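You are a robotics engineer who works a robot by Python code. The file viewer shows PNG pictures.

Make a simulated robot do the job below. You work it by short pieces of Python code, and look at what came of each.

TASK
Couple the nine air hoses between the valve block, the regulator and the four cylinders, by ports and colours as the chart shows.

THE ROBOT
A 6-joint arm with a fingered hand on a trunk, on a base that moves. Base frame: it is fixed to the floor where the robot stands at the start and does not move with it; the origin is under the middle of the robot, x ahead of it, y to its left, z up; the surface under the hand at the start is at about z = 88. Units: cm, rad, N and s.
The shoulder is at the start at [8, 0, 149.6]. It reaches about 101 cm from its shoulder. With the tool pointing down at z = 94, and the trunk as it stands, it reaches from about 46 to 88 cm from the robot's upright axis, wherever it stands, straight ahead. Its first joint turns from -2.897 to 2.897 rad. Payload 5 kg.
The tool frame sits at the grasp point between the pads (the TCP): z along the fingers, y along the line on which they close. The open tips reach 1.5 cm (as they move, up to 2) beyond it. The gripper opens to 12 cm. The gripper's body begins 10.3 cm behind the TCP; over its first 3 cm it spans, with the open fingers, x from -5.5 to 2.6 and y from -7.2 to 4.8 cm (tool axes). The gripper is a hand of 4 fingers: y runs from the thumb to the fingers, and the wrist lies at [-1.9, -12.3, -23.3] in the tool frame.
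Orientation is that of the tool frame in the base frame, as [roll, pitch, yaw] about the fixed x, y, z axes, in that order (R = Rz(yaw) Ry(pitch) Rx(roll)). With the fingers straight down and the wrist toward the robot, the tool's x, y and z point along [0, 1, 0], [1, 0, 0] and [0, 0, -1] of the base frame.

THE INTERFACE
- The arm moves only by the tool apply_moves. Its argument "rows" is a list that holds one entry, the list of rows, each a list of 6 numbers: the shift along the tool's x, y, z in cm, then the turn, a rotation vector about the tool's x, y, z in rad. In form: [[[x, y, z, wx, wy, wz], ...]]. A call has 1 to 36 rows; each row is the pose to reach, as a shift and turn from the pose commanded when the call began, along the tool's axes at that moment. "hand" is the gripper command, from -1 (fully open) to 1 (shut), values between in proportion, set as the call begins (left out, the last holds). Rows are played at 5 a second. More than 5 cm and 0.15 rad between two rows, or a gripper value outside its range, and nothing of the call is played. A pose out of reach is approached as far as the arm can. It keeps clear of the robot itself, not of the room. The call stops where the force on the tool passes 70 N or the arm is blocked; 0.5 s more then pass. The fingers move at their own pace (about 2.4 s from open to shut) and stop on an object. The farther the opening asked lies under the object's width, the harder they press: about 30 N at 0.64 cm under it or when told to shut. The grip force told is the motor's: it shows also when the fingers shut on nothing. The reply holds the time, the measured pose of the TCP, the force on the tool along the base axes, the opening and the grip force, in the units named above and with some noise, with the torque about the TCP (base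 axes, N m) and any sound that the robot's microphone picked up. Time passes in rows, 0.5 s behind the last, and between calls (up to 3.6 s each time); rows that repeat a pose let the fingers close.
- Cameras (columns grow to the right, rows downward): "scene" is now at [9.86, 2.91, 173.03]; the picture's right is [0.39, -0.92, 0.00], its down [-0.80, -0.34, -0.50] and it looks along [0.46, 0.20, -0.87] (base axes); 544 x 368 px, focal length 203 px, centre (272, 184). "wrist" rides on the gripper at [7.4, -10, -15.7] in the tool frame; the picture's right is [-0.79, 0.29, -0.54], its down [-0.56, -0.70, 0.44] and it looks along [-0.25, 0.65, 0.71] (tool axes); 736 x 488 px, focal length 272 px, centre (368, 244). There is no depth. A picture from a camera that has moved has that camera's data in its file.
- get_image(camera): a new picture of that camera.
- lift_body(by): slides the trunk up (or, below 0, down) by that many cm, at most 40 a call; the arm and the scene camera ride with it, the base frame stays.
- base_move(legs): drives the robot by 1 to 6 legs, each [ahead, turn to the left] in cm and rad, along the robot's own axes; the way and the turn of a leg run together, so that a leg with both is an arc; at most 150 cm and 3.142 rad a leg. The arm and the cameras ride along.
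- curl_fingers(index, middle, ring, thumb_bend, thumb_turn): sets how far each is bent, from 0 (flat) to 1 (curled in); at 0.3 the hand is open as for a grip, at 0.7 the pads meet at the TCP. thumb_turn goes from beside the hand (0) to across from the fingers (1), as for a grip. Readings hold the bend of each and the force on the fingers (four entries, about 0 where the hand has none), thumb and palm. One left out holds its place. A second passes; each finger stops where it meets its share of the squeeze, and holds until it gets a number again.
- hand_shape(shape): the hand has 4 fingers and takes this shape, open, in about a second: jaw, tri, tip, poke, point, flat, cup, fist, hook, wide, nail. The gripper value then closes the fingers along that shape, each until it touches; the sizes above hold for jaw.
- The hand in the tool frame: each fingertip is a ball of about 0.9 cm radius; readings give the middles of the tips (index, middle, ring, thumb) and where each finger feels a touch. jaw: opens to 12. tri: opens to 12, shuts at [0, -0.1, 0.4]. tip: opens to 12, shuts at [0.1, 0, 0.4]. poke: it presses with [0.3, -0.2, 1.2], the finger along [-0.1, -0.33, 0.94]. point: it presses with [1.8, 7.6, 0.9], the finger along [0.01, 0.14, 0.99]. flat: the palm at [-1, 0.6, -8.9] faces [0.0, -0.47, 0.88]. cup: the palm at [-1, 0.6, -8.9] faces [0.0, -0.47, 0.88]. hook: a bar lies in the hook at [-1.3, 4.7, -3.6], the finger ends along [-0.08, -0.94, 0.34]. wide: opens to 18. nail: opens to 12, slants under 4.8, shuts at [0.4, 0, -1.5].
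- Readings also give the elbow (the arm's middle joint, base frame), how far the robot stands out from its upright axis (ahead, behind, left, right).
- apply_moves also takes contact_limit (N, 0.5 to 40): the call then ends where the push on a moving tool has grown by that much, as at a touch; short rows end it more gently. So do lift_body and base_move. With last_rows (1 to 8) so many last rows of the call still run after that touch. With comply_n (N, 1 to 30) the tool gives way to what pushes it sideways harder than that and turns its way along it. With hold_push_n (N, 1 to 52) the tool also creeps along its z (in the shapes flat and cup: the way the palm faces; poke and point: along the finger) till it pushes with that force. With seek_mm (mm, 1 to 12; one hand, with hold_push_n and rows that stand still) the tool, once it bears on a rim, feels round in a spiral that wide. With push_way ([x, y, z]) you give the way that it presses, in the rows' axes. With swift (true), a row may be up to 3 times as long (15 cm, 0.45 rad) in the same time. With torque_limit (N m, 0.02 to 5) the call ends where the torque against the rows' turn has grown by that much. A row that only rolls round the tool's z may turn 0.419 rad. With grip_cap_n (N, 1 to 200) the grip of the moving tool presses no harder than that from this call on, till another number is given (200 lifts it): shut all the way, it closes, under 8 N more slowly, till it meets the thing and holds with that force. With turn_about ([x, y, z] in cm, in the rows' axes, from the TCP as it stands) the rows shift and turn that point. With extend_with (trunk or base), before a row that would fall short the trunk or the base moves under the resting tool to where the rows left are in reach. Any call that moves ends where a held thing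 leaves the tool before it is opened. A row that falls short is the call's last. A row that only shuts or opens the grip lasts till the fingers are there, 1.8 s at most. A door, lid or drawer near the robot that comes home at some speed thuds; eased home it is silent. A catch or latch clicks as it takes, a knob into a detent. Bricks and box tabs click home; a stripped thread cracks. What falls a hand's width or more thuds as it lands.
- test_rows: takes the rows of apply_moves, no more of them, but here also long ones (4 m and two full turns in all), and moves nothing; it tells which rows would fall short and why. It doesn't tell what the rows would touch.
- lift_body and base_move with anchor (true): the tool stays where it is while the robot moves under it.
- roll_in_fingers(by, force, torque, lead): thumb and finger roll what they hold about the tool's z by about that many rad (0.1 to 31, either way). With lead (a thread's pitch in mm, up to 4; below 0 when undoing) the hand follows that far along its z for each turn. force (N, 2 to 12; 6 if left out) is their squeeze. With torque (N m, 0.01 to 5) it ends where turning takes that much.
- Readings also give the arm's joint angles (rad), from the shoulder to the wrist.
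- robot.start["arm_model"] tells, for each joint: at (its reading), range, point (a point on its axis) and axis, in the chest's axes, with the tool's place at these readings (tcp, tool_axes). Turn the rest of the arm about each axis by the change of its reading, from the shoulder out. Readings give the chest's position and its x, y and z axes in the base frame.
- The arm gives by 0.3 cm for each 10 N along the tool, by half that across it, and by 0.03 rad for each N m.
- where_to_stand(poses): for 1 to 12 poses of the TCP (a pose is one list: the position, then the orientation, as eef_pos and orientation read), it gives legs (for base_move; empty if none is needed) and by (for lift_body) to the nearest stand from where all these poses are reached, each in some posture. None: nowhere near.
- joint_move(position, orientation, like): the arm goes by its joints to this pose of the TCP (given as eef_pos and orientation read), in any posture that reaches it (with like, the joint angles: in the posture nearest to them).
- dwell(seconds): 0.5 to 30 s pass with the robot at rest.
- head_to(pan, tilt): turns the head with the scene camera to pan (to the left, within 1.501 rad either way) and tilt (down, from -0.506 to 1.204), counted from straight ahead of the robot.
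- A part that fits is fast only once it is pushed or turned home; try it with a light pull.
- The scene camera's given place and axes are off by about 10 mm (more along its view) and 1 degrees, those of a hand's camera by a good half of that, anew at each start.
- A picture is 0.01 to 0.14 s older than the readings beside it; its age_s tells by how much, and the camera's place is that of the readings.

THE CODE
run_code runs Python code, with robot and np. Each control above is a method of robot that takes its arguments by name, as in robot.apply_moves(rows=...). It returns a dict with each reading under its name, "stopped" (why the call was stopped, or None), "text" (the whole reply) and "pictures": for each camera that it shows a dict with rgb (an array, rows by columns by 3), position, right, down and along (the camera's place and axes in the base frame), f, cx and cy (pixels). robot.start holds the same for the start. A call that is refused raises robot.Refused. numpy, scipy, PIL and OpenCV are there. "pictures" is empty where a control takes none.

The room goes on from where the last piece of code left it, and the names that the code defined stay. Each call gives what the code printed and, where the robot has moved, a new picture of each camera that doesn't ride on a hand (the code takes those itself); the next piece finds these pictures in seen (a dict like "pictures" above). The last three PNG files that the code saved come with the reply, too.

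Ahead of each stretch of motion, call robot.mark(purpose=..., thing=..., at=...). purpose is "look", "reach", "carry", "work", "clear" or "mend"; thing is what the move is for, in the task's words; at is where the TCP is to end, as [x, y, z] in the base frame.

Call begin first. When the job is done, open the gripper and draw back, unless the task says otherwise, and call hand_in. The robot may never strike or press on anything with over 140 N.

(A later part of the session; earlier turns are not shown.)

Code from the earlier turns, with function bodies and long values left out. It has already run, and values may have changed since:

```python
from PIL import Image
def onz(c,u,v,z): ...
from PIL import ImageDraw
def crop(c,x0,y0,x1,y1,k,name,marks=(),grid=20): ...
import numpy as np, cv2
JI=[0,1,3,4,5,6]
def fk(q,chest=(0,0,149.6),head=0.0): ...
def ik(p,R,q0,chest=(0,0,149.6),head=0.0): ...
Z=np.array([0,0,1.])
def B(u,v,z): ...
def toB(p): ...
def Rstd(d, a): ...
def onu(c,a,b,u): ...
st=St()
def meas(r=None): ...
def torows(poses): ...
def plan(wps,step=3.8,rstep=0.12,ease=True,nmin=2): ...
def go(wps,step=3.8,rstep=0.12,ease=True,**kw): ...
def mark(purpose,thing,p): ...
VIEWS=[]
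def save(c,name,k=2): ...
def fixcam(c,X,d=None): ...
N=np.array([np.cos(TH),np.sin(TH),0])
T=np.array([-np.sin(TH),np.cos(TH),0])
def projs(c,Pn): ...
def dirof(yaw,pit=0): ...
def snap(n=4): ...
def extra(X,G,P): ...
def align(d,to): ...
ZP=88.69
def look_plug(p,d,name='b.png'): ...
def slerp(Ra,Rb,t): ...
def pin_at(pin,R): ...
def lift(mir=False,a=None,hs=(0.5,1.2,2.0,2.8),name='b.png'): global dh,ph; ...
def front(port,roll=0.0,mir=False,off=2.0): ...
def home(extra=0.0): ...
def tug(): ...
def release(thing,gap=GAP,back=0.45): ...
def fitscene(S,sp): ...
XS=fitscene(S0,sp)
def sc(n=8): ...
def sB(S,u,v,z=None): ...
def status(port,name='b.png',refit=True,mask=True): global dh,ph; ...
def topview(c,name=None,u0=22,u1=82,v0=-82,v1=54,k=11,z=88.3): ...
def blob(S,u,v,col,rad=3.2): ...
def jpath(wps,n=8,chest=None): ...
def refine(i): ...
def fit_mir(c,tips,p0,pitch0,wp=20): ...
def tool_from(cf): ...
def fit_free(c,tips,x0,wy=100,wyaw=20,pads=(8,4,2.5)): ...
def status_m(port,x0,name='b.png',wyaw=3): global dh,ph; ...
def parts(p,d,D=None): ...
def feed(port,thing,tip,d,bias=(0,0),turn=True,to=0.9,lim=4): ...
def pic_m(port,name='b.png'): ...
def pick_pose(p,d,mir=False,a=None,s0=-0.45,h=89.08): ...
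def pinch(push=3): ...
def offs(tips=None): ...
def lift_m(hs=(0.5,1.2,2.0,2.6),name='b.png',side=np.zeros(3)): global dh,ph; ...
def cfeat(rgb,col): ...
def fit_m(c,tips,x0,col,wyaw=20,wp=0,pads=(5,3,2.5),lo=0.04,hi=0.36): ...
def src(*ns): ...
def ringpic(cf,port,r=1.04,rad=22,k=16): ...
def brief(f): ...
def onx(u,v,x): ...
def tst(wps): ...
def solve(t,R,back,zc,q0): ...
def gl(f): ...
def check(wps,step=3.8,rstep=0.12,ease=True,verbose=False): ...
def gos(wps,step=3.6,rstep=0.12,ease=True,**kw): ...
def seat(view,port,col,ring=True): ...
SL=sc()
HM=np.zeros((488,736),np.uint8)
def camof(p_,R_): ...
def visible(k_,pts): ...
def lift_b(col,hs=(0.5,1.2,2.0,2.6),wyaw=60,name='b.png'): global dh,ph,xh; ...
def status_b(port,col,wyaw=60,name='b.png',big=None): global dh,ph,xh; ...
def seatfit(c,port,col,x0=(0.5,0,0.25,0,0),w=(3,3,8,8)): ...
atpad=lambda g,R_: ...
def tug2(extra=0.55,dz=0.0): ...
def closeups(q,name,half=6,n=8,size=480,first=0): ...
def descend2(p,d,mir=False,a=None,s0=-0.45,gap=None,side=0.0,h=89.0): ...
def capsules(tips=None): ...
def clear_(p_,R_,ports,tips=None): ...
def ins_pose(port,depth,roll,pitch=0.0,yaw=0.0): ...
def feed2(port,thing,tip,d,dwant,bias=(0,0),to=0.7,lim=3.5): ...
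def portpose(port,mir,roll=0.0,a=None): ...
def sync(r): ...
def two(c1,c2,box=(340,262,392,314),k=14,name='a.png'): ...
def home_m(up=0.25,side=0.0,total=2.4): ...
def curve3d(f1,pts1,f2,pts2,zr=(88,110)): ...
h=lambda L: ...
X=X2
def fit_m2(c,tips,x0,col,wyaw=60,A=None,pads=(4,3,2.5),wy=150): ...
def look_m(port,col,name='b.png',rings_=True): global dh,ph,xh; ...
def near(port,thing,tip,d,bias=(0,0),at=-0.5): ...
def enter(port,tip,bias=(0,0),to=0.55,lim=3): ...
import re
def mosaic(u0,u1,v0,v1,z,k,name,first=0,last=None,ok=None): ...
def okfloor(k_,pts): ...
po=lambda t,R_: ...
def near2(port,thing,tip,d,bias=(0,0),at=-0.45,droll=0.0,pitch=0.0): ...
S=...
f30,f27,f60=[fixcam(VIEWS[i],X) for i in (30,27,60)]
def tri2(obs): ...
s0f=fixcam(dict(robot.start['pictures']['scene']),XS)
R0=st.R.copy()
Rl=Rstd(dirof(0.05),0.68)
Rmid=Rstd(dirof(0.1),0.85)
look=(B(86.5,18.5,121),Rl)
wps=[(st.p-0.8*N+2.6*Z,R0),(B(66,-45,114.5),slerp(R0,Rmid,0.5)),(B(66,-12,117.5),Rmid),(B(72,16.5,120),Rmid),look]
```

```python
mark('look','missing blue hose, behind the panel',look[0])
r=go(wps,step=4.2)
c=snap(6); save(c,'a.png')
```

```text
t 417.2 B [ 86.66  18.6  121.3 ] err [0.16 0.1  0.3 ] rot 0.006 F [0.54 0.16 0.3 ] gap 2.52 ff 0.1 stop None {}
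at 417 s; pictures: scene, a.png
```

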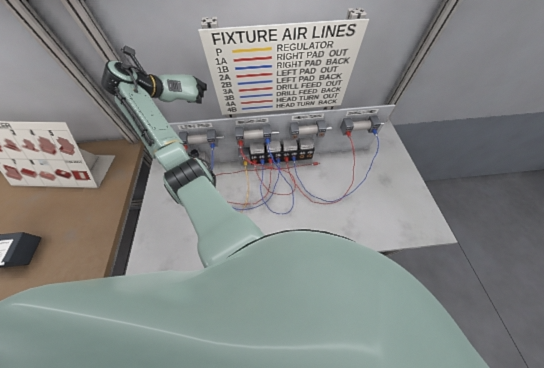

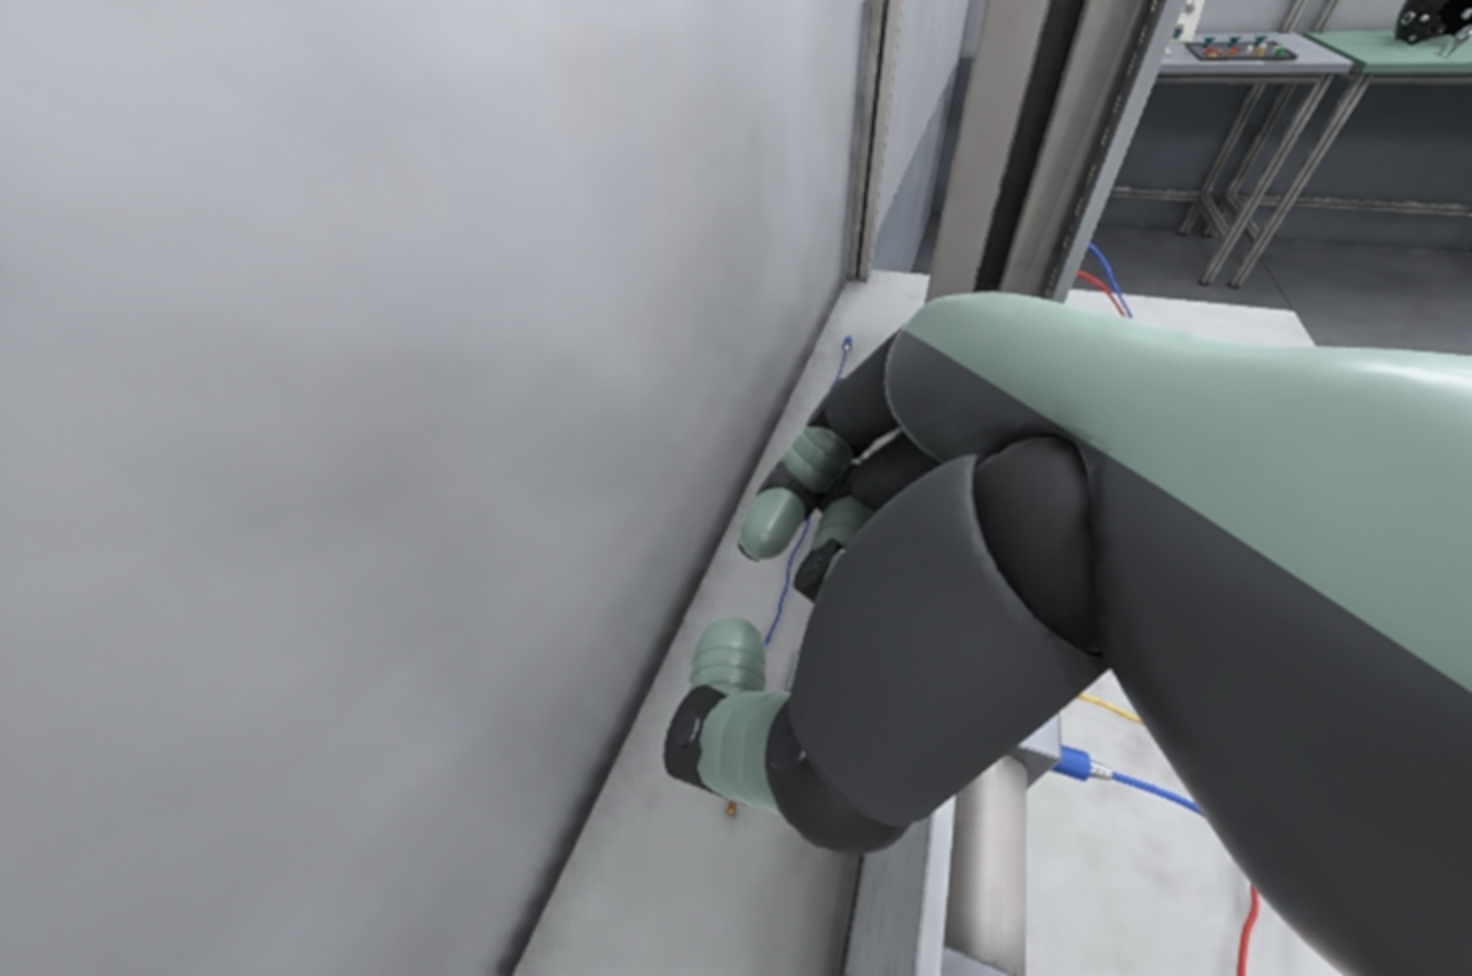

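```python
cB1=c; fb=fixcam(c,X)
for nm,uv in dict(Ltip=(365.5,407),h1=(384,320),h2=(392,293),h3=(403,262),h4=(418,193),R=(423.5,171)).items(): print(nm,toB(onz(fb,*uv,88.5)))
for uv in [(257,487),(300,400),(350,290),(400,190),(424,141),(434,136),(421,487),(429,430),(397,335)]: print(uv,toB(onz(fb,*uv,88.03)))
crop(c,300,330,540,488,6,'a.png'); crop(c,380,90,560,230,7,'b.png')
```

```text
Ltip [89.08 18.01 88.5 ]
h1 [90.86  2.9  88.5 ]
h2 [91.15 -3.51 88.5 ]
h3 [ 91.14 -12.36  88.5 ]
h4 [ 93.78 -39.38  88.5 ]
R [ 94.75 -51.64  88.5 ]
(257, 487) [99.84 31.84 88.03]
(300, 400) [99.61 20.51 88.03]
(350, 290) [100.05  -1.78  88.03]
(400, 190) [ 99.46 -40.1   88.03]
(424, 141) [ 99.14 -73.34  88.03]
(434, 136) [ 96.26 -78.34  88.03]
(421, 487) [78.89 24.26 88.03]
(429, 430) [79.15 17.62 88.03]
(397, 335) [87.7   4.83 88.03]
at 417 s; pictures: a.png, b.png
```

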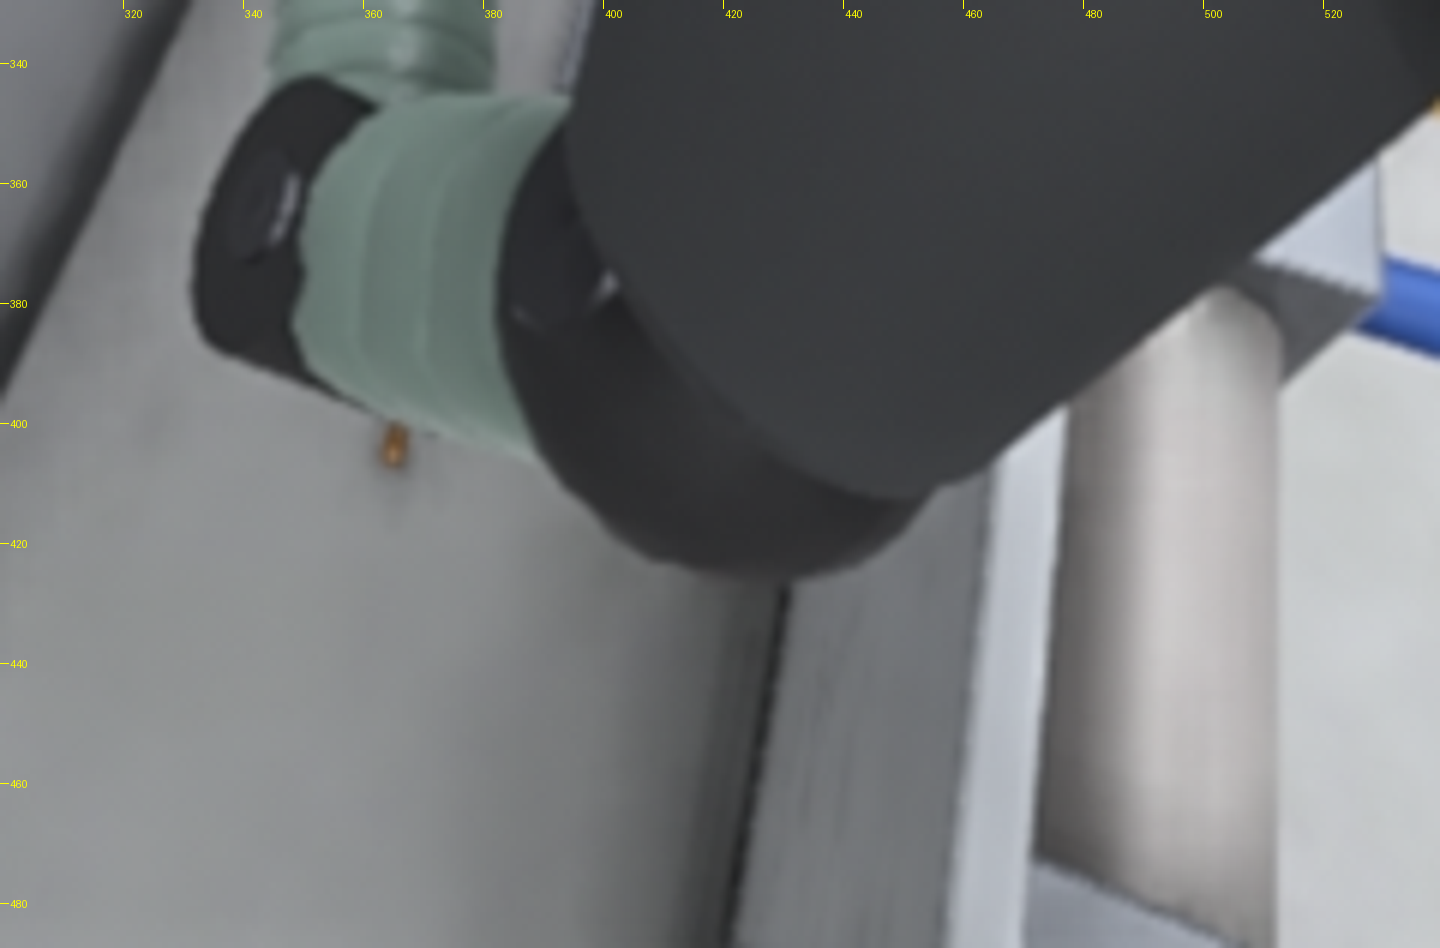

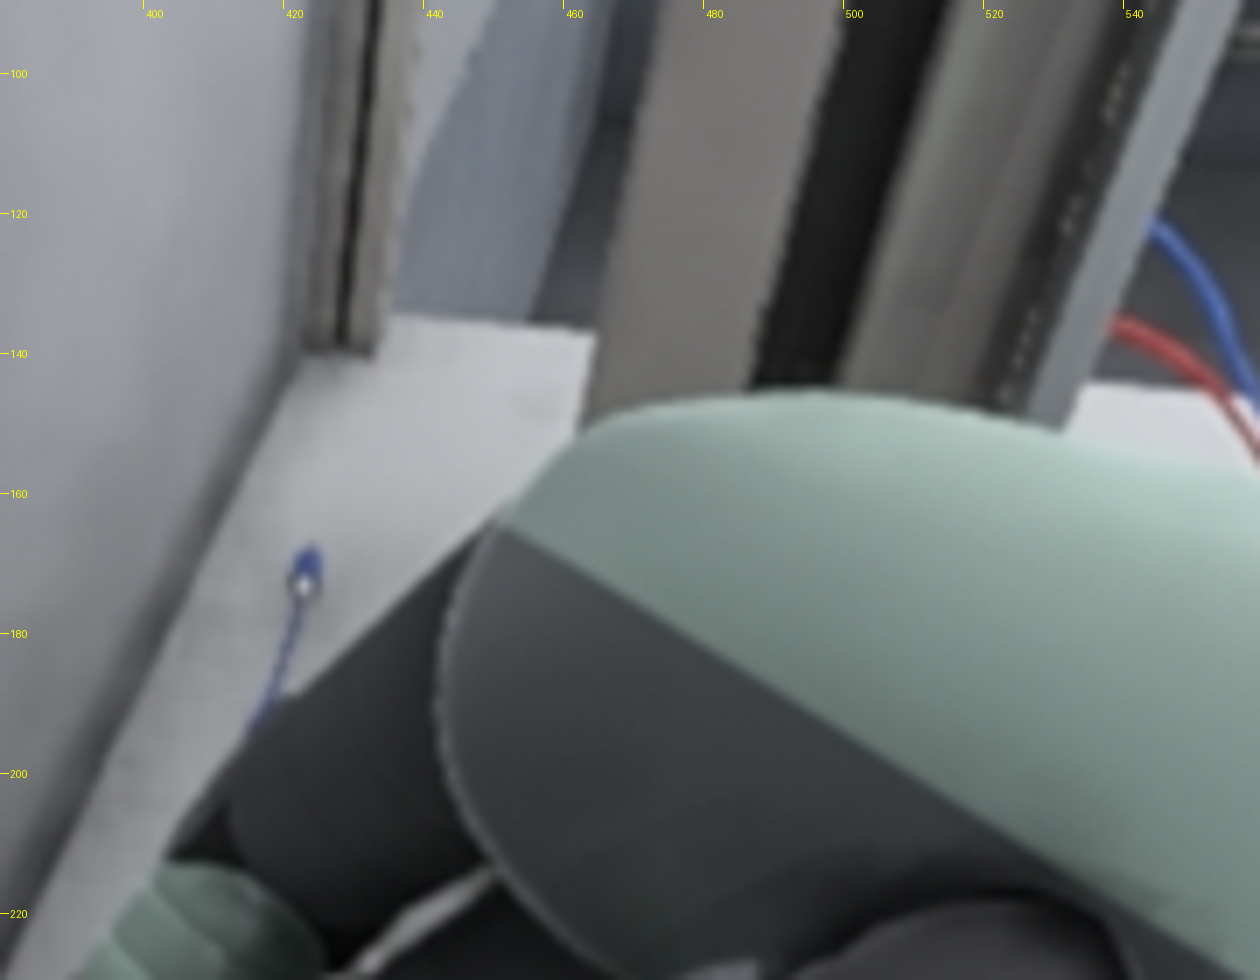

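```python
W=Image.new('RGB',(736*2,488*3))
for j,i in enumerate([31,72,73,75,103,121]):
    W.paste(Image.fromarray(np.clip(VIEWS[i]['rgb'].astype(float)*1.3,0,255).astype(np.uint8)),(736*(j%2),488*(j//2))); print(i,toB(VIEWS[i]['position']),toB(VIEWS[i]['along']))
W.save('a.png')
for t in st.log:
    m=re.search(r'robot x, y, heading: (.*)',t); tt=re.search(r'\bt: (.*)',t)
    if m and (m[1]!=globals().get('_last')): _last=m[1]; print(tt[1],m[1],re.search(r'chest position: (.*)',t)[1],re.search(r'stands out: (.*)',t)[1])
```

```text
31 [ 52.57  21.68 119.7 ] [ 0.13 -0.69 -0.71]
72 [ 19.64  -8.6  106.73] [ 0.81 -0.47 -0.34]
73 [ 15.29  -7.58 108.03] [ 0.64 -0.19 -0.75]
75 [ 20.92 -11.07  97.17] [ 0.81 -0.47 -0.34]
103 [ 28.65 -38.72  99.09] [ 0.56 -0.75 -0.34]
121 [ 42.46 -68.71 106.44] [ 0.69 -0.68 -0.23]
2.8 [0.23, 0.2, 0.001] [-0.09, -0.02, 149.61] [69.6, 29.6, 33.8, 33.8]
38.1 [0.24, 0.2, 0.001] [0.07, -0.04, 149.66] [69.3, 29.6, 38.0, 33.8]
39.6 [0.22, 0.2, 0.001] [-0.17, -0.14, 149.61] [69.8, 29.6, 38.4, 33.8]
42.3 [0.25, 0.2, 0.001] [0.37, 0.07, 149.56] [70.1, 29.6, 38.3, 33.8]
43.2 [0.21, 0.2, 0.001] [0.05, 0.04, 149.54] [70.0, 29.6, 38.3, 33.8]
47.1 [0.23, 0.2, 0.001] [0.03, 0.01, 149.54] [63.6, 29.6, 33.8, 33.8]
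60.1 [0.21, 0.2, 0.001] [-0.18, -0.11, 149.56] [66.5, 29.6, 45.0, 33.8]
61.2 [0.25, 0.2, 0.001] [0.2, 0.02, 149.56] [66.1, 29.6, 44.7, 33.8]
62.4 [0.22, 0.2, 0.001] [0.04, 0.06, 149.52] [66.4, 29.6, 44.8, 33.8]
66.7 [0.23, 0.2, 0.001] [0.04, 0.04, 149.52] [29.8, 29.6, 62.1, 33.8]
80.2 [0.21, 0.2, 0.001] [-0.5, -0.24, 149.51] [54.5, 29.6, 61.9, 33.8]
81.6 [0.24, 0.2, 0.001] [0.05, 0.14, 149.59] [54.2, 29.6, 61.6, 33.8]
82.8 [0.23, 0.2, 0.001] [0.02, 0.08, 149.63] [54.2, 29.6, 61.6, 33.8]
118.2 [0.22, 0.2, 0.001] [-0.02, -0.06, 149.62] [63.9, 29.6, 41.7, 33.8]
119.5 [0.23, 0.2, 0.001] [0.02, -0.09, 149.66] [64.2, 29.6, 42.3, 33.8]
125.6 [0.22, 0.2, 0.001] [-0.21, -0.02, 149.69] [65.0, 29.6, 42.5, 33.8]
126.8 [0.24, 0.2, 0.001] [0.27, -0.08, 149.56] [64.2, 29.6, 41.9, 33.8]
127.9 [0.23, 0.2, 0.001] [0.07, -0.08, 149.53] [64.7, 29.6, 42.5, 33.8]
130.5 [0.24, 0.2, 0.001] [0.11, 0.08, 149.64] [64.1, 29.6, 42.4, 33.8]
131.7 [0.23, 0.2, 0.001] [0.01, -0.1, 149.58] [64.6, 29.6, 42.4, 33.8]
154.3 [0.22, 0.2, 0.001] [-0.16, -0.22, 139.89] [55.9, 29.6, 61.6, 33.8]
155.5 [0.25, 0.2, 0.001] [0.02, 0.02, 139.92] [55.4, 29.6, 61.3, 33.8]
156.8 [0.23, 0.2, 0.001] [0.04, -0.03, 139.93] [55.6, 29.6, 62.2, 33.8]
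176.4 [0.21, 0.2, 0.001] [-0.25, -0.11, 139.84] [72.2, 29.6, 33.8, 33.8]
177.7 [0.24, 0.2, 0.001] [0.15, 0.07, 139.88] [71.7, 29.6, 33.8, 33.8]
179.0 [0.23, 0.2, 0.001] [-0.06, 0.01, 139.78] [72.0, 29.6, 33.8, 33.8]
182.1 [0.22, 0.2, 0.001] [-0.14, -0.06, 139.91] [72.5, 29.6, 33.8, 33.8]
183.4 [0.23, 0.2, 0.001] [-0.04, -0.03, 139.86] [72.3, 29.6, 33.8, 33.8]
196.5 [-14.46, -0.32, -0.005] [-14.17, 0.01, 139.72] [50.9, 29.6, 33.8, 33.8]
218.6 [-14.44, -0.32, -0.005] [-14.14, 0.13, 139.92] [74.2, 29.6, 51.6, 33.8]
219.9 [-14.46, -0.32, -0.005] [-14.26, 0.06, 139.87] [74.9, 29.6, 52.5, 33.8]
238.3 [-14.47, -0.32, -0.005] [-14.59, -0.07, 139.93] [81.5, 29.6, 41.6, 33.8]
239.3 [-14.44, -0.32, -0.005] [-14.31, 0.0, 139.84] [81.3, 29.6, 39.9, 33.8]
240.6 [-14.45, -0.32, -0.005] [-14.26, 0.13, 139.9] [80.3, 29.6, 39.8, 33.8]
241.3 [-14.46, -0.32, -0.005] [-14.28, 0.12, 139.9] [80.1, 29.6, 39.5, 33.8]
245.3 [-14.47, -0.32, -0.005] [-14.62, -0.3, 139.91] [80.5, 29.6, 39.8, 33.8]
246.6 [-14.46, -0.32, -0.005] [-14.25, 0.16, 139.92] [79.6, 29.6, 39.4, 33.8]
255.6 [5.55, 0.0, 0.0] [5.43, -0.05, 147.06] [82.1, 29.6, 33.8, 33.8]
272.8 [5.57, 0.0, 0.0] [5.6, -0.09, 147.0] [60.2, 29.6, 41.7, 33.8]
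274.1 [5.55, 0.0, 0.0] [5.49, -0.11, 146.96] [60.3, 29.6, 42.3, 33.8]
323.6 [5.53, 0.0, 0.0] [5.2, -0.2, 147.01] [64.2, 29.6, 37.0, 33.8]
324.6 [5.57, 0.0, 0.0] [5.66, 0.0, 146.96] [64.0, 29.6, 36.8, 33.8]
325.9 [5.55, 0.0, 0.0] [5.58, -0.04, 147.08] [64.3, 29.6, 36.9, 33.8]
347.9 [5.54, 0.0, 0.0] [5.22, -0.11, 146.96] [80.8, 29.6, 33.8, 33.8]
350.3 [5.55, 0.0, 0.0] [5.32, -0.13, 146.97] [81.4, 29.6, 33.8, 33.8]
351.7 [5.56, 0.0, 0.0] [5.57, 0.01, 147.03] [81.1, 29.6, 33.8, 33.8]
353.0 [5.55, 0.0, 0.0] [5.55, -0.04, 147.03] [81.9, 29.6, 33.8, 33.8]
369.8 [5.54, 0.0, 0.0] [5.19, -0.06, 146.94] [68.2, 29.6, 33.8, 33.8]
371.0 [5.57, 0.0, 0.0] [5.77, -0.06, 146.86] [68.1, 29.6, 33.8, 33.8]
372.3 [5.55, 0.0, 0.0] [5.56, 0.11, 146.96] [68.3, 29.6, 33.8, 33.8]
391.5 [5.54, 0.0, 0.0] [5.33, -0.15, 146.97] [70.0, 29.6, 33.8, 33.8]
392.5 [5.57, 0.0, 0.0] [5.51, -0.01, 146.89] [69.8, 29.6, 33.8, 33.8]
393.8 [5.55, 0.0, 0.0] [5.43, 0.02, 146.94] [70.0, 29.6, 33.8, 33.8]
409.7 [5.54, 0.0, 0.0] [5.17, -0.03, 147.02] [85.4, 29.6, 33.8, 33.8]
410.6 [5.58, 0.0, 0.0] [5.63, 0.03, 147.01] [85.2, 29.6, 33.8, 33.8]
411.9 [5.55, 0.0, 0.0] [5.47, 0.05, 147.04] [85.7, 29.6, 33.8, 33.8]
at 417 s; pictures: a.png
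```

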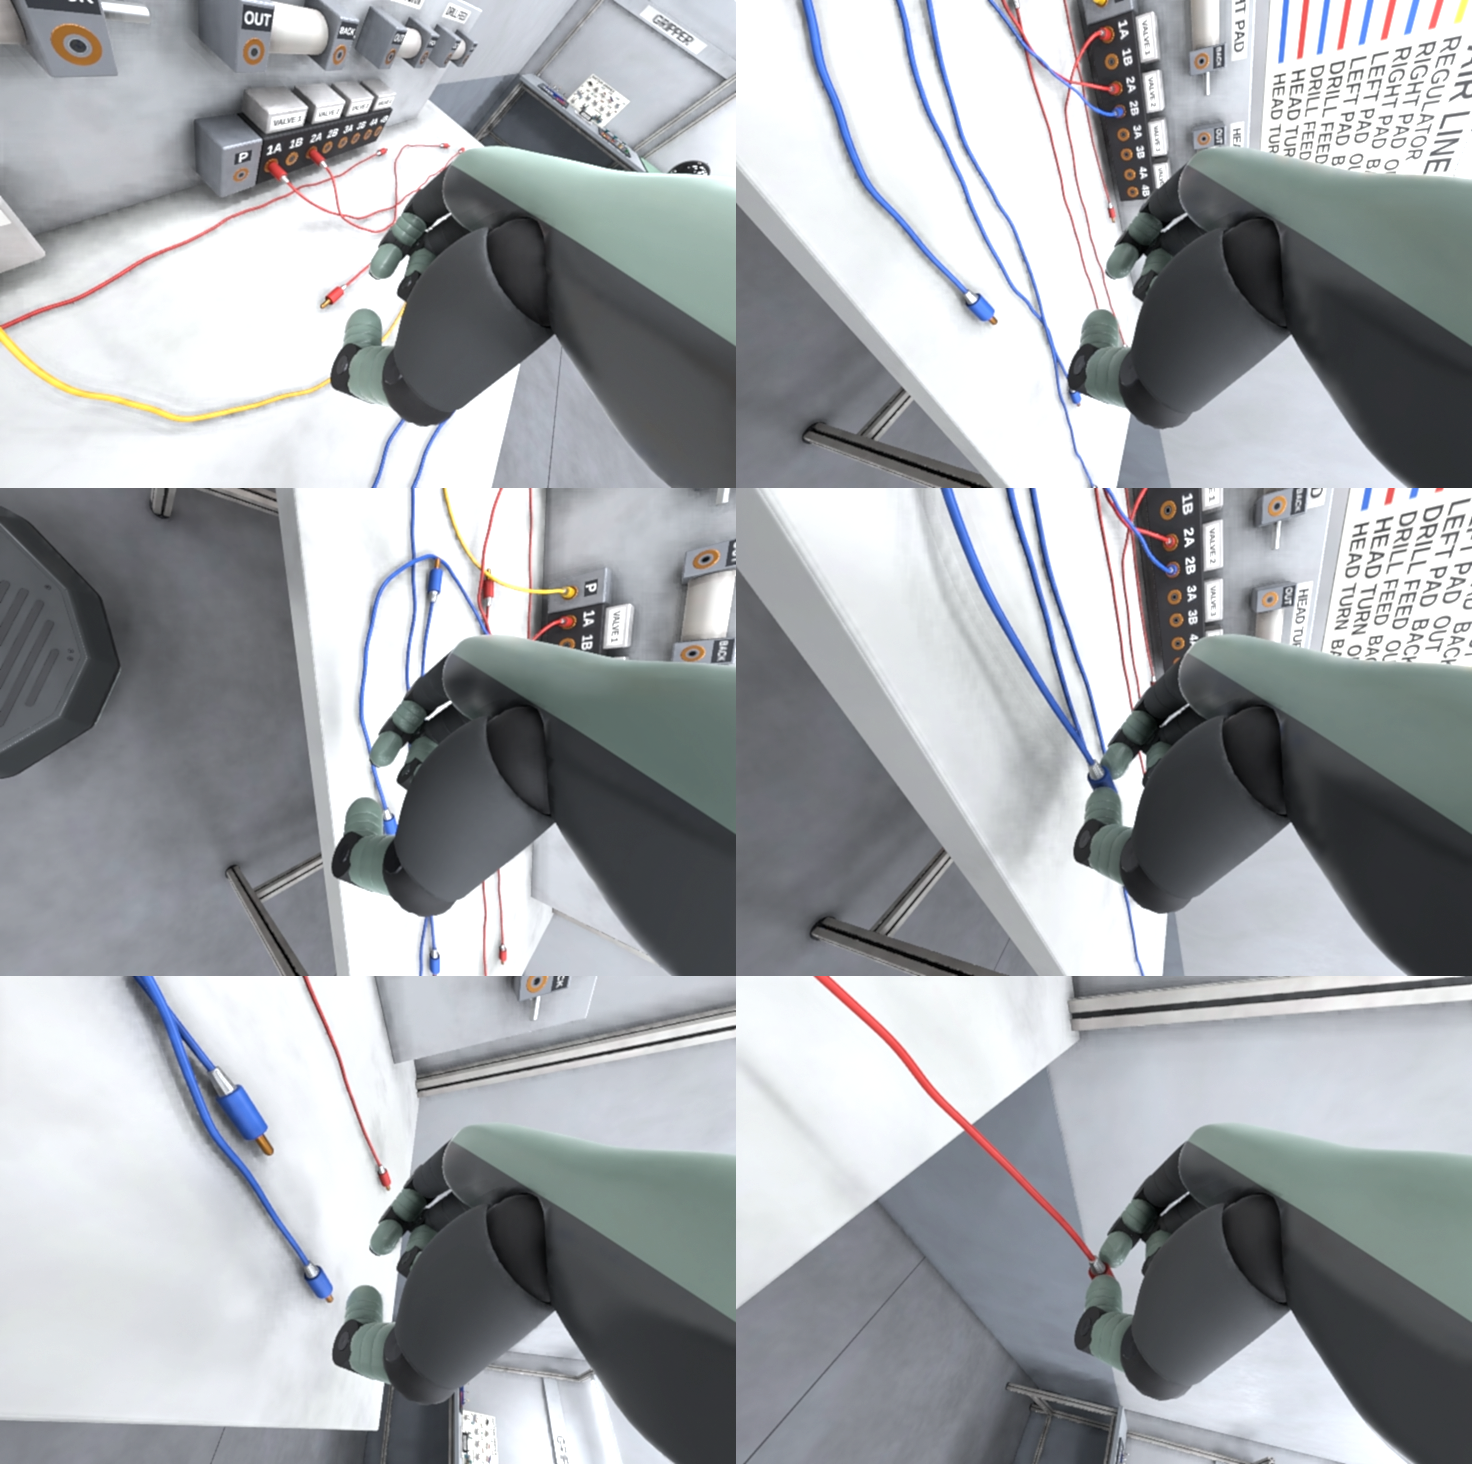

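```python
ch=np.array([5.55,0,0])
def probe(t,R_):
    s=robot.test_rows(rows=[torows([(t,R_)])])['text'].split('\n')[0]
    return s
def Rz_(zax,yhint):
    z=np.array(zax,float); z/=np.linalg.norm(z); y=np.array(yhint,float); y=y-z*(y@z); y/=np.linalg.norm(y); return np.c_[np.cross(y,z),y,z]
for x in (15,5,-2,-8,-14,-20):
    R_=Rz_([-1,0,-0.5],[0,0,1])
    print(x,probe(ch+np.array([x,0,86]),R_)[:330])
```

```text
15 would fall short: row 1 (row 1: joint 5 at its end (1 is at the shoulder); short by 72.6 cm and 2.356 rad; no clear posture reaches the last pose from here; with extend_with the robot looks for a place from which the rows are in reach)
5 would fall short: row 1 (row 1: joint 5 at its end (1 is at the shoulder); short by 78.6 cm and 2.374 rad; no clear posture reaches the last pose from here; it does with the tool turned by [-0.087, -0.192, 0.157] rad about the base axes; with extend_with the robot looks for a place from which the rows are in reach)
-2 would fall short: row 1 (row 1: joint 5 at its end (1 is at the shoulder); short by 83.2 cm and 2.374 rad; no clear posture reaches the last pose from here; it does with the tool turned by [-0.087, -0.192, 0.157] rad about the base axes; with extend_with the robot looks for a place from which the rows are in reach)
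-8 would fall short: row 1 (row 1: joint 5 at its end (1 is at the shoulder); short by 87.4 cm and 2.409 rad; no clear posture reaches the last pose from here; with extend_with the robot looks for a place from which the rows are in reach)
-14 would fall short: row 1 (row 1: joint 5 at its end (1 is at the shoulder); short by 91.8 cm and 2.409 rad; no clear posture reaches the last pose from here; with extend_with the robot looks for a place from which the rows are in reach)
-20 would fall short: row 1 (row 1: joint 5 at its end (1 is at the shoulder); short by 96.3 cm and 2.426 rad; no clear posture reaches the last pose from here; with extend_with the robot looks for a place from which the rows are in reach)
at 417 s; pictures: scene
```

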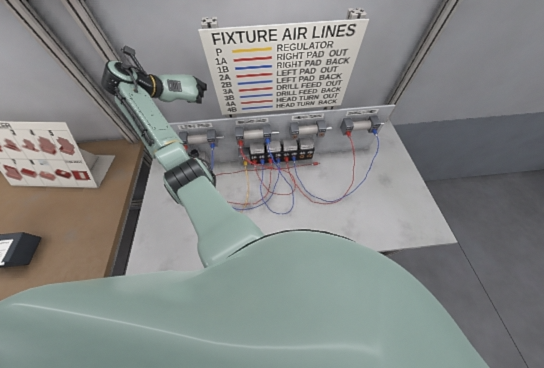

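```python
qn=np.array(st.r['joint angles']); chest=np.array(st.r['chest position'])
def sweep(qa,qb,n1=12,n2=24):
    Q=[qn+(qa-qn)*s for s in np.linspace(0,1,n1+1)[1:]]+[qa+(qb-qa)*s for s in np.linspace(0,1,n2+1)[1:]]
    ps=[fk(q,chest,0.0)[:2] for q in Q]
    t=robot.test_rows(rows=[torows(ps)])['text'].split('\n')[0]
    m=re.search(r'\(row (\d+): ([^;]*)',t)
    if not m: print(t[:200]); return
    k=int(m[1])-1; p_,R_,pts=fk(Q[k],chest,0.0)
    print(m[2],'row',k+1,'q',Q[k].round(2),'TCP',(p_-ch).round(1),'elbow',(pts[3]-ch).round(1),'wrist',(pts[5]-ch).round(1))
for q4 in (0.6,1.0,1.4,1.8,2.2):
    sweep(np.array([0,0.6,0,q4,-0.3,-1.0,1.5]),np.array([0,-1.14,0,q4,-0.3,-1.0,1.5]))
for q4,q6 in ((1.0,-1.9),(1.4,-1.9)):
    sweep(np.array([0,0.6,0,q4,-0.3,q6,1.5]),np.array([0,-1.14,0,q4,-0.3,q6,1.5]))
```

```text
the arm would meet the robot's body row 24 q [ 0.   -0.27  0.    0.6  -0.3  -1.    1.5 ] TCP [-7.1 -2.  51.9] elbow [  0.8   0.1 106.8] wrist [ 8.1  0.1 73.4]
the arm would meet the robot's body row 25 q [ 0.   -0.34  0.    1.   -0.3  -1.    1.5 ] TCP [ 8.1 -2.  52.9] elbow [ -2.1   0.1 107.4] wrist [15.6  0.1 78.1]
the arm would meet the robot's body row 25 q [ 0.   -0.34  0.    1.4  -0.3  -1.    1.5 ] TCP [28.5 -2.  61.2] elbow [ -2.1   0.1 107.4] wrist [25.6  0.1 87.3]
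the arm would meet the robot's body row 25 q [ 0.   -0.34  0.    1.8  -0.3  -1.    1.5 ] TCP [44.1 -2.  76.8] elbow [ -2.1   0.1 107.4] wrist [31.2  0.1 99.7]
the arm would meet the robot's body row 25 q [ 0.   -0.34  0.    2.2  -0.3  -1.    1.5 ] TCP [52.4 -2.  97.2] elbow [ -2.1   0.1 107.4] wrist [ 31.6   0.1 113.3]
the arm would meet the robot's body row 25 q [ 0.   -0.34  0.    1.   -0.3  -1.9   1.5 ] TCP [-8.6 -3.2 68.1] elbow [ -2.1   0.1 107.4] wrist [15.6  0.1 78.1]
the arm would meet the robot's body row 25 q [ 0.   -0.34  0.    1.4  -0.3  -1.9   1.5 ] TCP [ 7.2 -3.2 68.7] elbow [ -2.1   0.1 107.4] wrist [25.6  0.1 87.3]
at 417 s; pictures: scene
```

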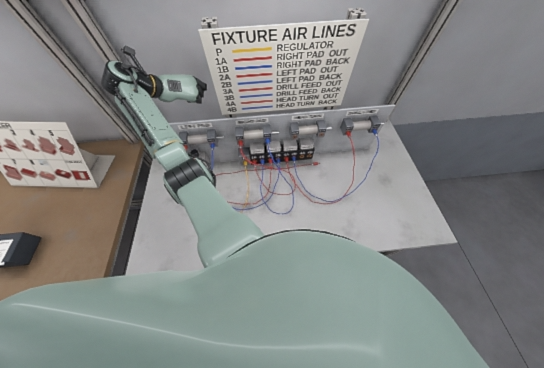

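```python
S=sc(10); q=np.array(st.r['joint angles']); p_,R_,pts=fk(q,st.r['chest position'],0.0)
pm,Rm=meas(); camp=camof(pm,Rm)['position']
allp=np.array([pts[3],pts[4],pts[5],pts[6],pm,camp]); uv=projs(S,allp); dist=(allp-S['position'])@S['along']
for n_,a_,b_,c_ in zip(['elbow','j5','wrist','j7','tcp','cam'],allp,uv,dist): print(n_,toB(a_).round(1),b_.round(1),'cm/px %.3f'%(c_/203))
print('wrist in tool',Rm.T@(pts[5]-pm),'j7',Rm.T@(pts[6]-pm))
k=7; x0,y0,x1,y1=90,35,250,215
im=Image.fromarray(S['rgb']).crop((x0,y0,x1,y1)).resize(((x1-x0)*k,(y1-y0)*k),Image.BICUBIC); dr=ImageDraw.Draw(im)
for (a_,b_),c_,r_ in zip(uv,dist,(6,4,5,4,1,2)):
    X_,Y_=(a_+0.5-x0)*k,(b_+0.5-y0)*k; rr=r_*203/c_*k; dr.ellipse([X_-rr,Y_-rr,X_+rr,Y_+rr],outline=(255,0,255)); dr.ellipse([X_-2,Y_-2,X_+2,Y_+2],fill=(255,0,0))
im.save('a.png')
```

```text
elbow [ 42.3  13.  127.9] [189.1 181.8] cm/px 0.244
j5 [ 52.   19.2 128.8] [167.5 150.6] cm/px 0.262
wrist [ 69.8  30.5 138.3] [117.2  78.4] cm/px 0.262
j7 [ 73.5  26.4 134. ] [144.9  83.9] cm/px 0.291
tcp [ 86.7  18.6 121.3] [191.4  92. ] cm/px 0.379
cam [ 82.4  27.3 136.9] [142.7  56.9] cm/px 0.300
wrist in tool [ -2.05 -12.64 -23.47] j7 [ -2.04  -8.44 -17.87]
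at 417 s; pictures: a.png
```

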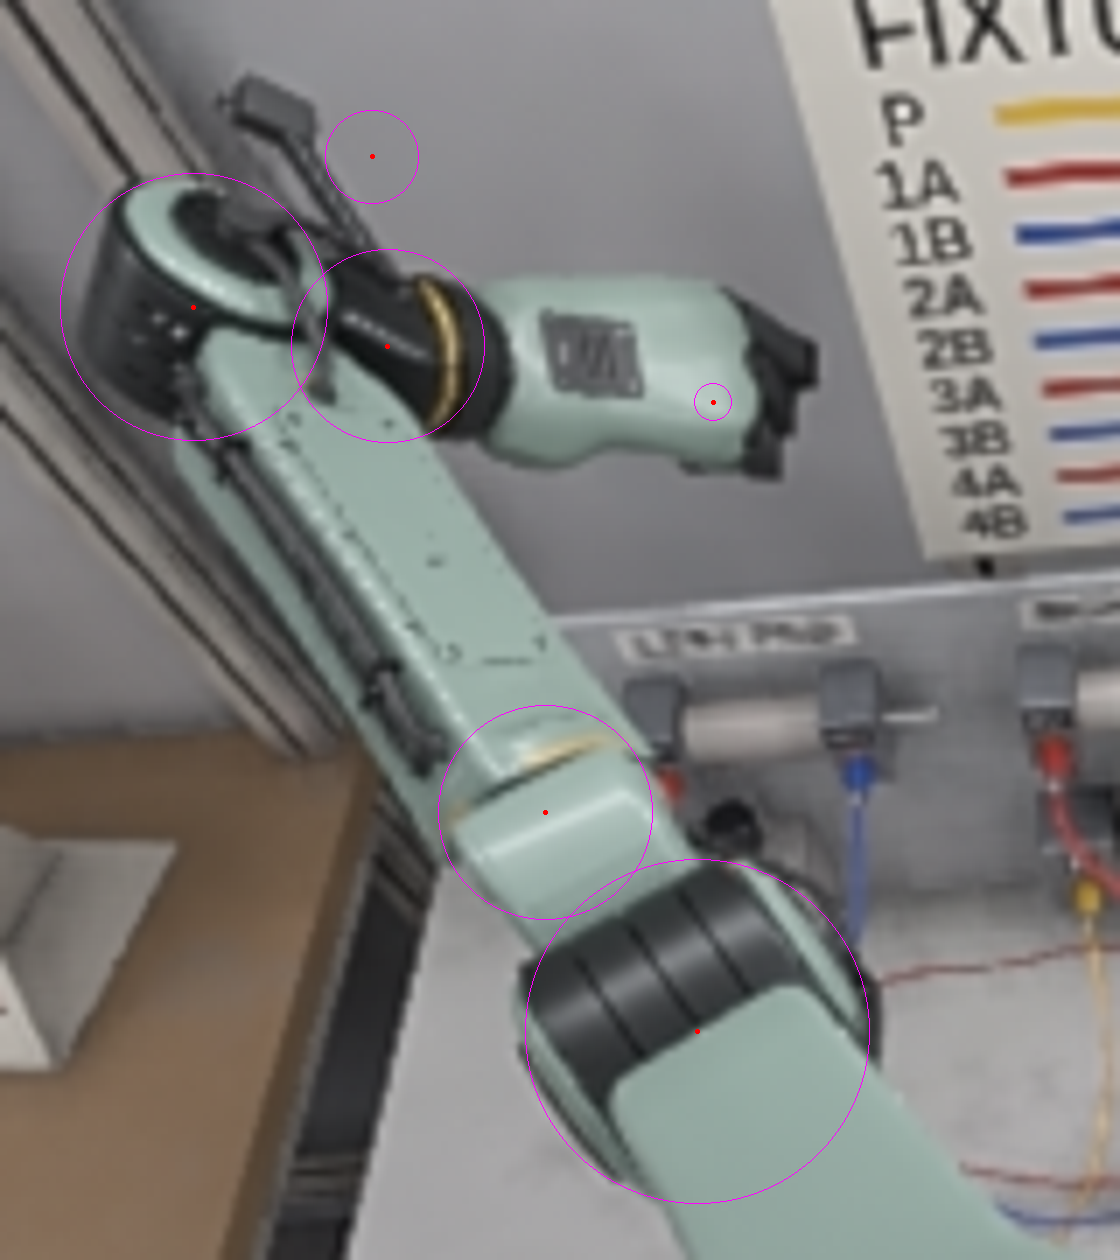

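```python
for s in (3,4,5): print(s,projs(S,[camp-s*np.array(camof(pm,Rm)['along'])])[0])
BB=np.c_[N,T,Z]
BOX={'panel':((78,79.2),(-60,31.1),(88,114.6)),'chart':((78.3,80),(-45,8.2),(115.5,146)),'post':((79,84),(2,7),(88,148)),'wall':((99.6,110),(-80,50),(88,220)),
 'upright':((95.5,100),(44,49),(88,220)),'reg':((73,78),(20,28.2),(89.5,98)),'knob':((73.5,77.5),(22,26),(98,102)),'LP':((73,78),(9,27.3),(104.5,110.5)),'RPcyl':((73,78),(-14,5),(104.5,110.5)),
 'HT':((72.9,78),(-36.5,-17.7),(104.5,110.5)),'valves':((72.8,78),(-30.3,5),(89,102)),'bench':((28,100),(-79,49),(84,88.03))}
CAP={'pipe1':((75.8,28,94.2),(75.8,29.8,94.2),0.5),'pipe2':((75.8,29.8,94.2),(76.3,32.3,91.5),0.5),'pipe3':((76.3,32.3,91.5),(100,34,89),0.5),
 'Yplug':((73,24.1,93.5),(69.6,24.1,93.5),0.7),'Yhose':((69.6,24.1,93.5),(58,24.5,89.5),0.2),'LPoplug':((73,25.2,107.3),(69.6,25.2,107.3),0.7),'LPohose':((69.6,25.2,107.3),(61,24,101),0.3),'LPohose2':((61,24,101),(55,16,91),0.3)}
def seg(a,b,r0,r1=None,n=8):
    r1=r0 if r1 is None else r1; s=np.linspace(0,1,n)[:,None]; return np.c_[np.array(a)*(1-s)+np.array(b)*s,(r0*(1-s)+r1*s)]
CAMB=np.array([7.4,-10,-15.7])-4*np.array([-0.25,0.65,0.71])
def handmodel(kind='nail'):
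    o={'neck':seg((-2,-12.5,-23.4),(-1.8,-5.5,-14),3.6,3.4),'cam':np.r_[seg(CAMB,CAMB+np.array([0.4,-1,-1]),2.0,n=2),seg((1,-9,-18),CAMB,0.8,n=4)],
       'body':np.r_[seg((0.7,-4,-13),(0.7,3,-8.5),2.2,2.0),seg((-3.8,-4,-13),(-3.6,3,-8.5),2.2,2.0),seg((0.3,-4.5,-11),(0.3,-5.6,-6.7),2.2,1.4)]}
    if kind=='nail':
        o['thumb']=np.r_[seg((0.3,-5.6,-6.7),(0.2,-4.9,-2.6),1.3,1.2),seg((0.2,-4.9,-2.6),(0.3,-2.2,-1.6),1.2,0.95)]
        o['index']=np.r_[seg((0.8,4,-7.5),(0.8,4.7,-4.4),1.1),seg((0.8,4.7,-4.4),(0.6,3.9,-2.2),1.05),seg((0.6,3.9,-2.2),(0.4,2.2,-1.5),1.0,0.9)]
        o['others']=np.r_[seg((-1.4,4,-7.5),(-1.3,2.6,-3.3),1.05),seg((-3.6,4,-7.8),(-3.5,2.6,-4.2),1.05),seg((-3.5,2.6,-4.2),(-3.3,-0.5,-5),1.0)]
    if kind=='rake':
        o['thumb']=seg((2,-3,-11),(6,1,-6),1.3,1.0)
        o['others']=np.r_[seg((0.8,4,-7.5),(0.8,6.5,-3.5),1.1),seg((-3.6,4,-7.8),(-3.6,6.6,-3.8),1.1)]
        o['tips']=np.r_[seg((0.8,6.5,-3.5),(0.8,6.9,0.4),1.0,0.9),seg((-1.4,6.5,-3.5),(-1.4,6.9,0.5),1.0,0.9),seg((-3.6,6.6,-3.8),(-3.6,7,0),1.0,0.9)]
    return o
def dist_all(Wb,r):
    out={}
    for n_,bx in BOX.items():
        bx=np.array(bx); d=np.maximum(np.maximum(bx[:,0]-Wb,Wb-bx[:,1]),0); out[n_]=(np.linalg.norm(d,axis=1)-r).min()
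    for n_,(a,b,rr) in CAP.items():
        a=np.array(a);b=np.array(b); s=np.clip(((Wb-a)@(b-a))/((b-a)@(b-a)),0,1); out[n_]=(np.linalg.norm(Wb-a-s[:,None]*(b-a),axis=1)-r-rr).min()
    return out
def clearance(p_,R_,kind='nail',q=None,chest=None,hd=0.0,lim=2.5,skip=(('thumb','bench'),('index','bench'),('tips','bench'))):
    parts_={n_:np.c_[(p_+C[:,:3]@R_.T),C[:,3]] for n_,C in handmodel(kind).items()}
    if q is not None:
        pts=fk(q,chest,hd)[2]
        parts_['wrist']=np.r_[pts[5],5.2][None]; parts_['fore']=np.r_[seg(pts[4],pts[5],4.8,4.2,n=24),seg(pts[3],pts[4],5.5,4.8,n=5)]; parts_['elbow']=np.r_[pts[3],7.0][None]
    L=[]
    for n_,C in parts_.items():
        for k_,v_ in dist_all(C[:,:3]@BB,C[:,3]).items():
            if v_<lim and (n_,k_) not in skip: L.append((round(float(v_),1),n_,k_))
    return sorted(L)
p1=B(70.42,35.3,ZP); d1=dirof(np.pi/2); qn=np.array(st.r['joint angles'])
for a_,yaw,s0 in ((0.53,0,-0.5),(0,0,0.2),(-0.15,0,0.2),(-0.25,0,0.2),(-0.25,0.15,0.2),(-0.35,0,0.2)):
    w=pin_at(p1+s0*d1+0.3*Z,Rstd(dirof(np.pi/2+yaw),a_)); q,e=ik(*w,[-1.0,0.5,0,1.3,0.3,-1.2,0.3],chest,0.0)
    print(a_,yaw,q[JI].round(2),round(e,2),clearance(*w,q=q,chest=chest)[:5])
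for u_,v_,yaw in ((67,42,0),(66,42,0.1),(67,43.5,0.1),(68,44,0)):
    w=pick_pose(B(u_,v_,ZP),dirof(np.pi/2+yaw),False,None,-0.5); q,e=ik(*w,[-1.0,0.5,0,1.3,0.3,-1.2,0.3],chest,0.0)
    print(u_,v_,yaw,q[JI].round(2),round(e,2),clearance(*w,q=q,chest=chest)[:5])
```

```text
3 [131.13  51.19]
4 [127.07  49.17]
5 [122.9  47.1]
0.53 0 [-1.05  0.43  1.11  0.05 -0.73  0.7 ] 0.0 [(-3.4, 'neck', 'LPohose'), (-2.2, 'neck', 'LPohose2'), (-2.0, 'body', 'reg'), (-1.0, 'others', 'reg'), (-0.2, 'others', 'pipe2')]
0 0 [-1.21  0.64  0.88 -0.47 -1.04  0.85] 0.0 [(0.6, 'others', 'pipe2'), (0.8, 'body', 'pipe1'), (0.8, 'body', 'pipe2'), (0.8, 'others', 'pipe1'), (1.3, 'body', 'reg')]
-0.15 0 [-1.24  0.73  0.7  -0.59 -1.09  0.88] 0.0 [(1.2, 'others', 'pipe2'), (1.5, 'others', 'pipe1'), (1.6, 'others', 'pipe3'), (1.7, 'body', 'pipe1'), (1.7, 'body', 'pipe2')]
-0.25 0 [-1.27  0.82  0.52 -0.69 -1.09  0.94] 0.0 [(1.5, 'others', 'pipe2'), (1.7, 'others', 'pipe3'), (2.0, 'others', 'bench'), (2.0, 'others', 'pipe1'), (2.4, 'body', 'pipe1')]
-0.25 0.15 [-1.25  0.73  0.7  -0.62 -1.06  0.73] 0.0 [(1.3, 'others', 'pipe2'), (1.4, 'others', 'pipe3'), (2.0, 'others', 'bench'), (2.3, 'others', 'pipe1')]
-0.35 0 [-1.29  0.97  0.21 -0.8  -1.03  1.05] 0.43 [(1.7, 'others', 'pipe2'), (1.9, 'others', 'pipe3'), (2.1, 'others', 'bench'), (2.4, 'others', 'pipe1')]
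67 42 0 [-1.18  0.46  1.05 -0.1  -0.71  0.91] 0.0 [(0.3, 'others', 'bench')]
66 42 0.1 [-1.16  0.45  1.07  0.03 -0.72  0.73] 0.0 [(0.3, 'others', 'bench')]
67 43.5 0.1 [-1.17  0.51  0.98  0.02 -0.68  0.74] 0.0 [(0.3, 'others', 'bench')]
68 44 0 [-1.2   0.53  0.94 -0.12 -0.67  0.94] 0.0 [(0.3, 'others', 'bench')]
at 417 s; pictures: none, as the robot has not moved
```

```python
def pathclear(wps,kind='nail',lim=2.5,step=3.6,chest=None,hd=None,q=None):
    ps=plan(wps,step); q=np.array(st.r['joint angles']) if q is None else q; chest=st.r['chest position'] if chest is None else chest; hd=st.r['robot x, y, heading'][2] if hd is None else hd; best={}
    for i,(p_,R_) in enumerate(ps):
        q,e=ik(p_,R_,q,chest,hd)
        for v_,a,b in clearance(p_,R_,kind,q,chest,hd,lim):
            if v_<best.get((a,b),(9,))[0]: best[(a,b)]=(v_,i)
    print(sorted([(v[0],k,v[1]) for k,v in best.items()])[:8],len(ps))
def seenby(w,pts):
    k_=camof(*w); uv=projs(k_,pts); z_=(pts-k_['position'])@k_['along']; o=[]
    for (a,b),z in zip(uv,z_): o.append((int(a),int(b),bool(z>1 and 2<a<733 and 2<b<485 and not HM[int(b),int(a)])))
    return o
tg=np.array([B(89.3,15.5,88.7),B(87,6,89),B(80,33,90.5),B(95,33,89),B(70.4,35.3,88.7)])
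w1=pin_at(p1+0.2*d1+0.3*Z,Rstd(d1,-0.15)); pre=(w1[0]+4*Z+1.5*T-0.5*N,w1[1])
for u_,v_,z_,yaw,a_ in ((81,37,119,0.3,0.5),(80,39,116,0.4,0.45),(79,40,114,0.5,0.4)):
    w=(B(u_,v_,z_),Rstd(dirof(yaw),a_)); print(toB(camof(*w)['position']).round(0),seenby(w,tg),clearance(*w)[:2])
l2=(B(80,39,116),Rstd(dirof(0.4),0.45))
wpsA=[(B(83,32,121),slerp(st.R,l2[1],0.6)),l2]; wpsB=[(B(71,42,104),slerp(l2[1],pre[1],0.65)),pre]
pathclear(wpsA+wpsB+[w1]); print(check(wpsA+wpsB+[w1]))
```

```text
[ 77.  45. 135.] [(377, 278, False), (409, 255, False), (366, 379, False), (294, 326, True), (411, 440, True)] []
[ 76.  47. 132.] [(385, 262, False), (420, 243, False), (365, 357, False), (299, 298, True), (405, 423, True)] []
[ 75.  48. 130.] [(393, 253, False), (430, 239, False), (363, 343, False), (302, 278, True), (396, 414, False)] []
[(1.2, ('others', 'pipe2'), 20), (1.5, ('others', 'pipe1'), 20), (1.6, ('others', 'pipe3'), 20), (1.7, ('body', 'pipe1'), 20), (1.7, ('body', 'pipe2'), 20), (1.9, ('others', 'bench'), 20), (2.4, ('body', 'reg'), 20)] 21
rows 21 qmin [-1.35  0.72  0.43 -0.88 -1.7   0.84] qmax [-1.07  1.24  1.   -0.57 -1.09  2.1 ] err 0.0 elbow zmin 119 umax 42
True
at 417 s; pictures: scene
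```

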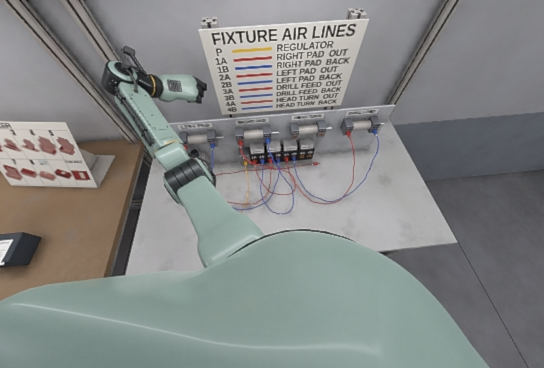

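```python
res=[]
for u_ in (73,76,79):
  for v_ in (38,41):
    for z_ in (104,109,114):
      for yaw in (0,0.25,0.5):
        for a_ in (0.05,0.2,0.35):
            w=(B(u_,v_,z_),Rstd(dirof(yaw),a_)); sb=seenby(w,np.r_[tg[:4],[B(89.3,15.5,88.7)-1.5*N]])
            if not all(s[2] for s in sb): continue
            cp=toB(camof(*w)['position'])
            if cp[0]<79.5: continue
            q,e=ik(*w,qn,chest,0.0)
            if e>0.05 or q[3]<0.3 or q[5]<-1.9: continue
            cl=clearance(*w,q=q,chest=chest)
            if cl: continue
            res.append((u_,v_,z_,yaw,a_,cp.round(0).tolist(),q[JI].round(2).tolist(),sb[0]))
for r_ in res: print(r_)
if not res:
    for u_,v_,z_,yaw,a_ in ((80,36,120,0,0.4),(82,34,121,0,0.5),(84,30,121,0,0.55),(83,33,120,-0.2,0.5)):
        w=(B(u_,v_,z_),Rstd(dirof(yaw),a_)); q,e=ik(*w,qn,chest,0.0); print(toB(camof(*w)['position']).round(0),seenby(w,tg[:4]),q[JI].round(2),round(e,2))
```

```text
[ 81.  45. 136.] [(323, 271, True), (349, 241, True), (333, 372, True), (247, 339, True)] [-1.26  1.39  0.21 -0.72 -1.68  2.38] 2.64
[ 81.  43. 137.] [(342, 292, True), (367, 260, True), (359, 399, True), (271, 368, True)] [-1.24  1.39  0.21 -0.78 -1.64  2.41] 1.82
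[ 82.  39. 137.] [(352, 315, False), (377, 279, False), (374, 438, True), (279, 403, True)] [-1.19  1.38  0.21 -0.82 -1.62  2.41] 0.74
[ 84.  42. 136.] [(326, 296, True), (346, 259, True), (364, 403, True), (265, 391, True)] [-1.22  1.38  0.21 -0.75 -1.67  2.55] 4.05
at 417 s; pictures: none, as the robot has not moved
```

```python
R0=st.R.copy()
wps=[(B(79,30,121),slerp(R0,pre[1],0.25)),(B(71,40,110),slerp(R0,pre[1],0.65)),(B(69.5,39,98),slerp(R0,pre[1],0.95)),pre]
pathclear(wps+[w1])
if check(wps+[w1]):
    mark('reach','red hose, left plug',w1[0])
    r=go(wps,step=3.6)
    c,p,d=look_plug(p1,d1); save(c,'a.png')
```

```text
[(1.2, ('others', 'pipe2'), 18), (1.5, ('others', 'pipe1'), 18), (1.6, ('others', 'pipe3'), 18), (1.7, ('body', 'pipe1'), 18), (1.7, ('body', 'pipe2'), 18), (1.9, ('others', 'bench'), 18), (2.4, ('body', 'reg'), 18)] 19
rows 19 qmin [-1.36  0.72  0.7  -0.9  -1.74  0.83] qmax [-1.08  0.97  1.15 -0.57 -1.09  2.03] err 0.0 elbow zmin 119 umax 42
t 421.2 B [70.23 36.44 91.65] err [0.16 0.05 0.13] rot 0.003 F [-0.09  0.05 -0.3 ] gap 2.52 ff 0.1 stop None {}
plug [70.71 35.43  1.58 -0.  ] cost 5.1 moved [0.29 0.13 0.  ]
at 421 s; pictures: scene, b.png, a.png
```

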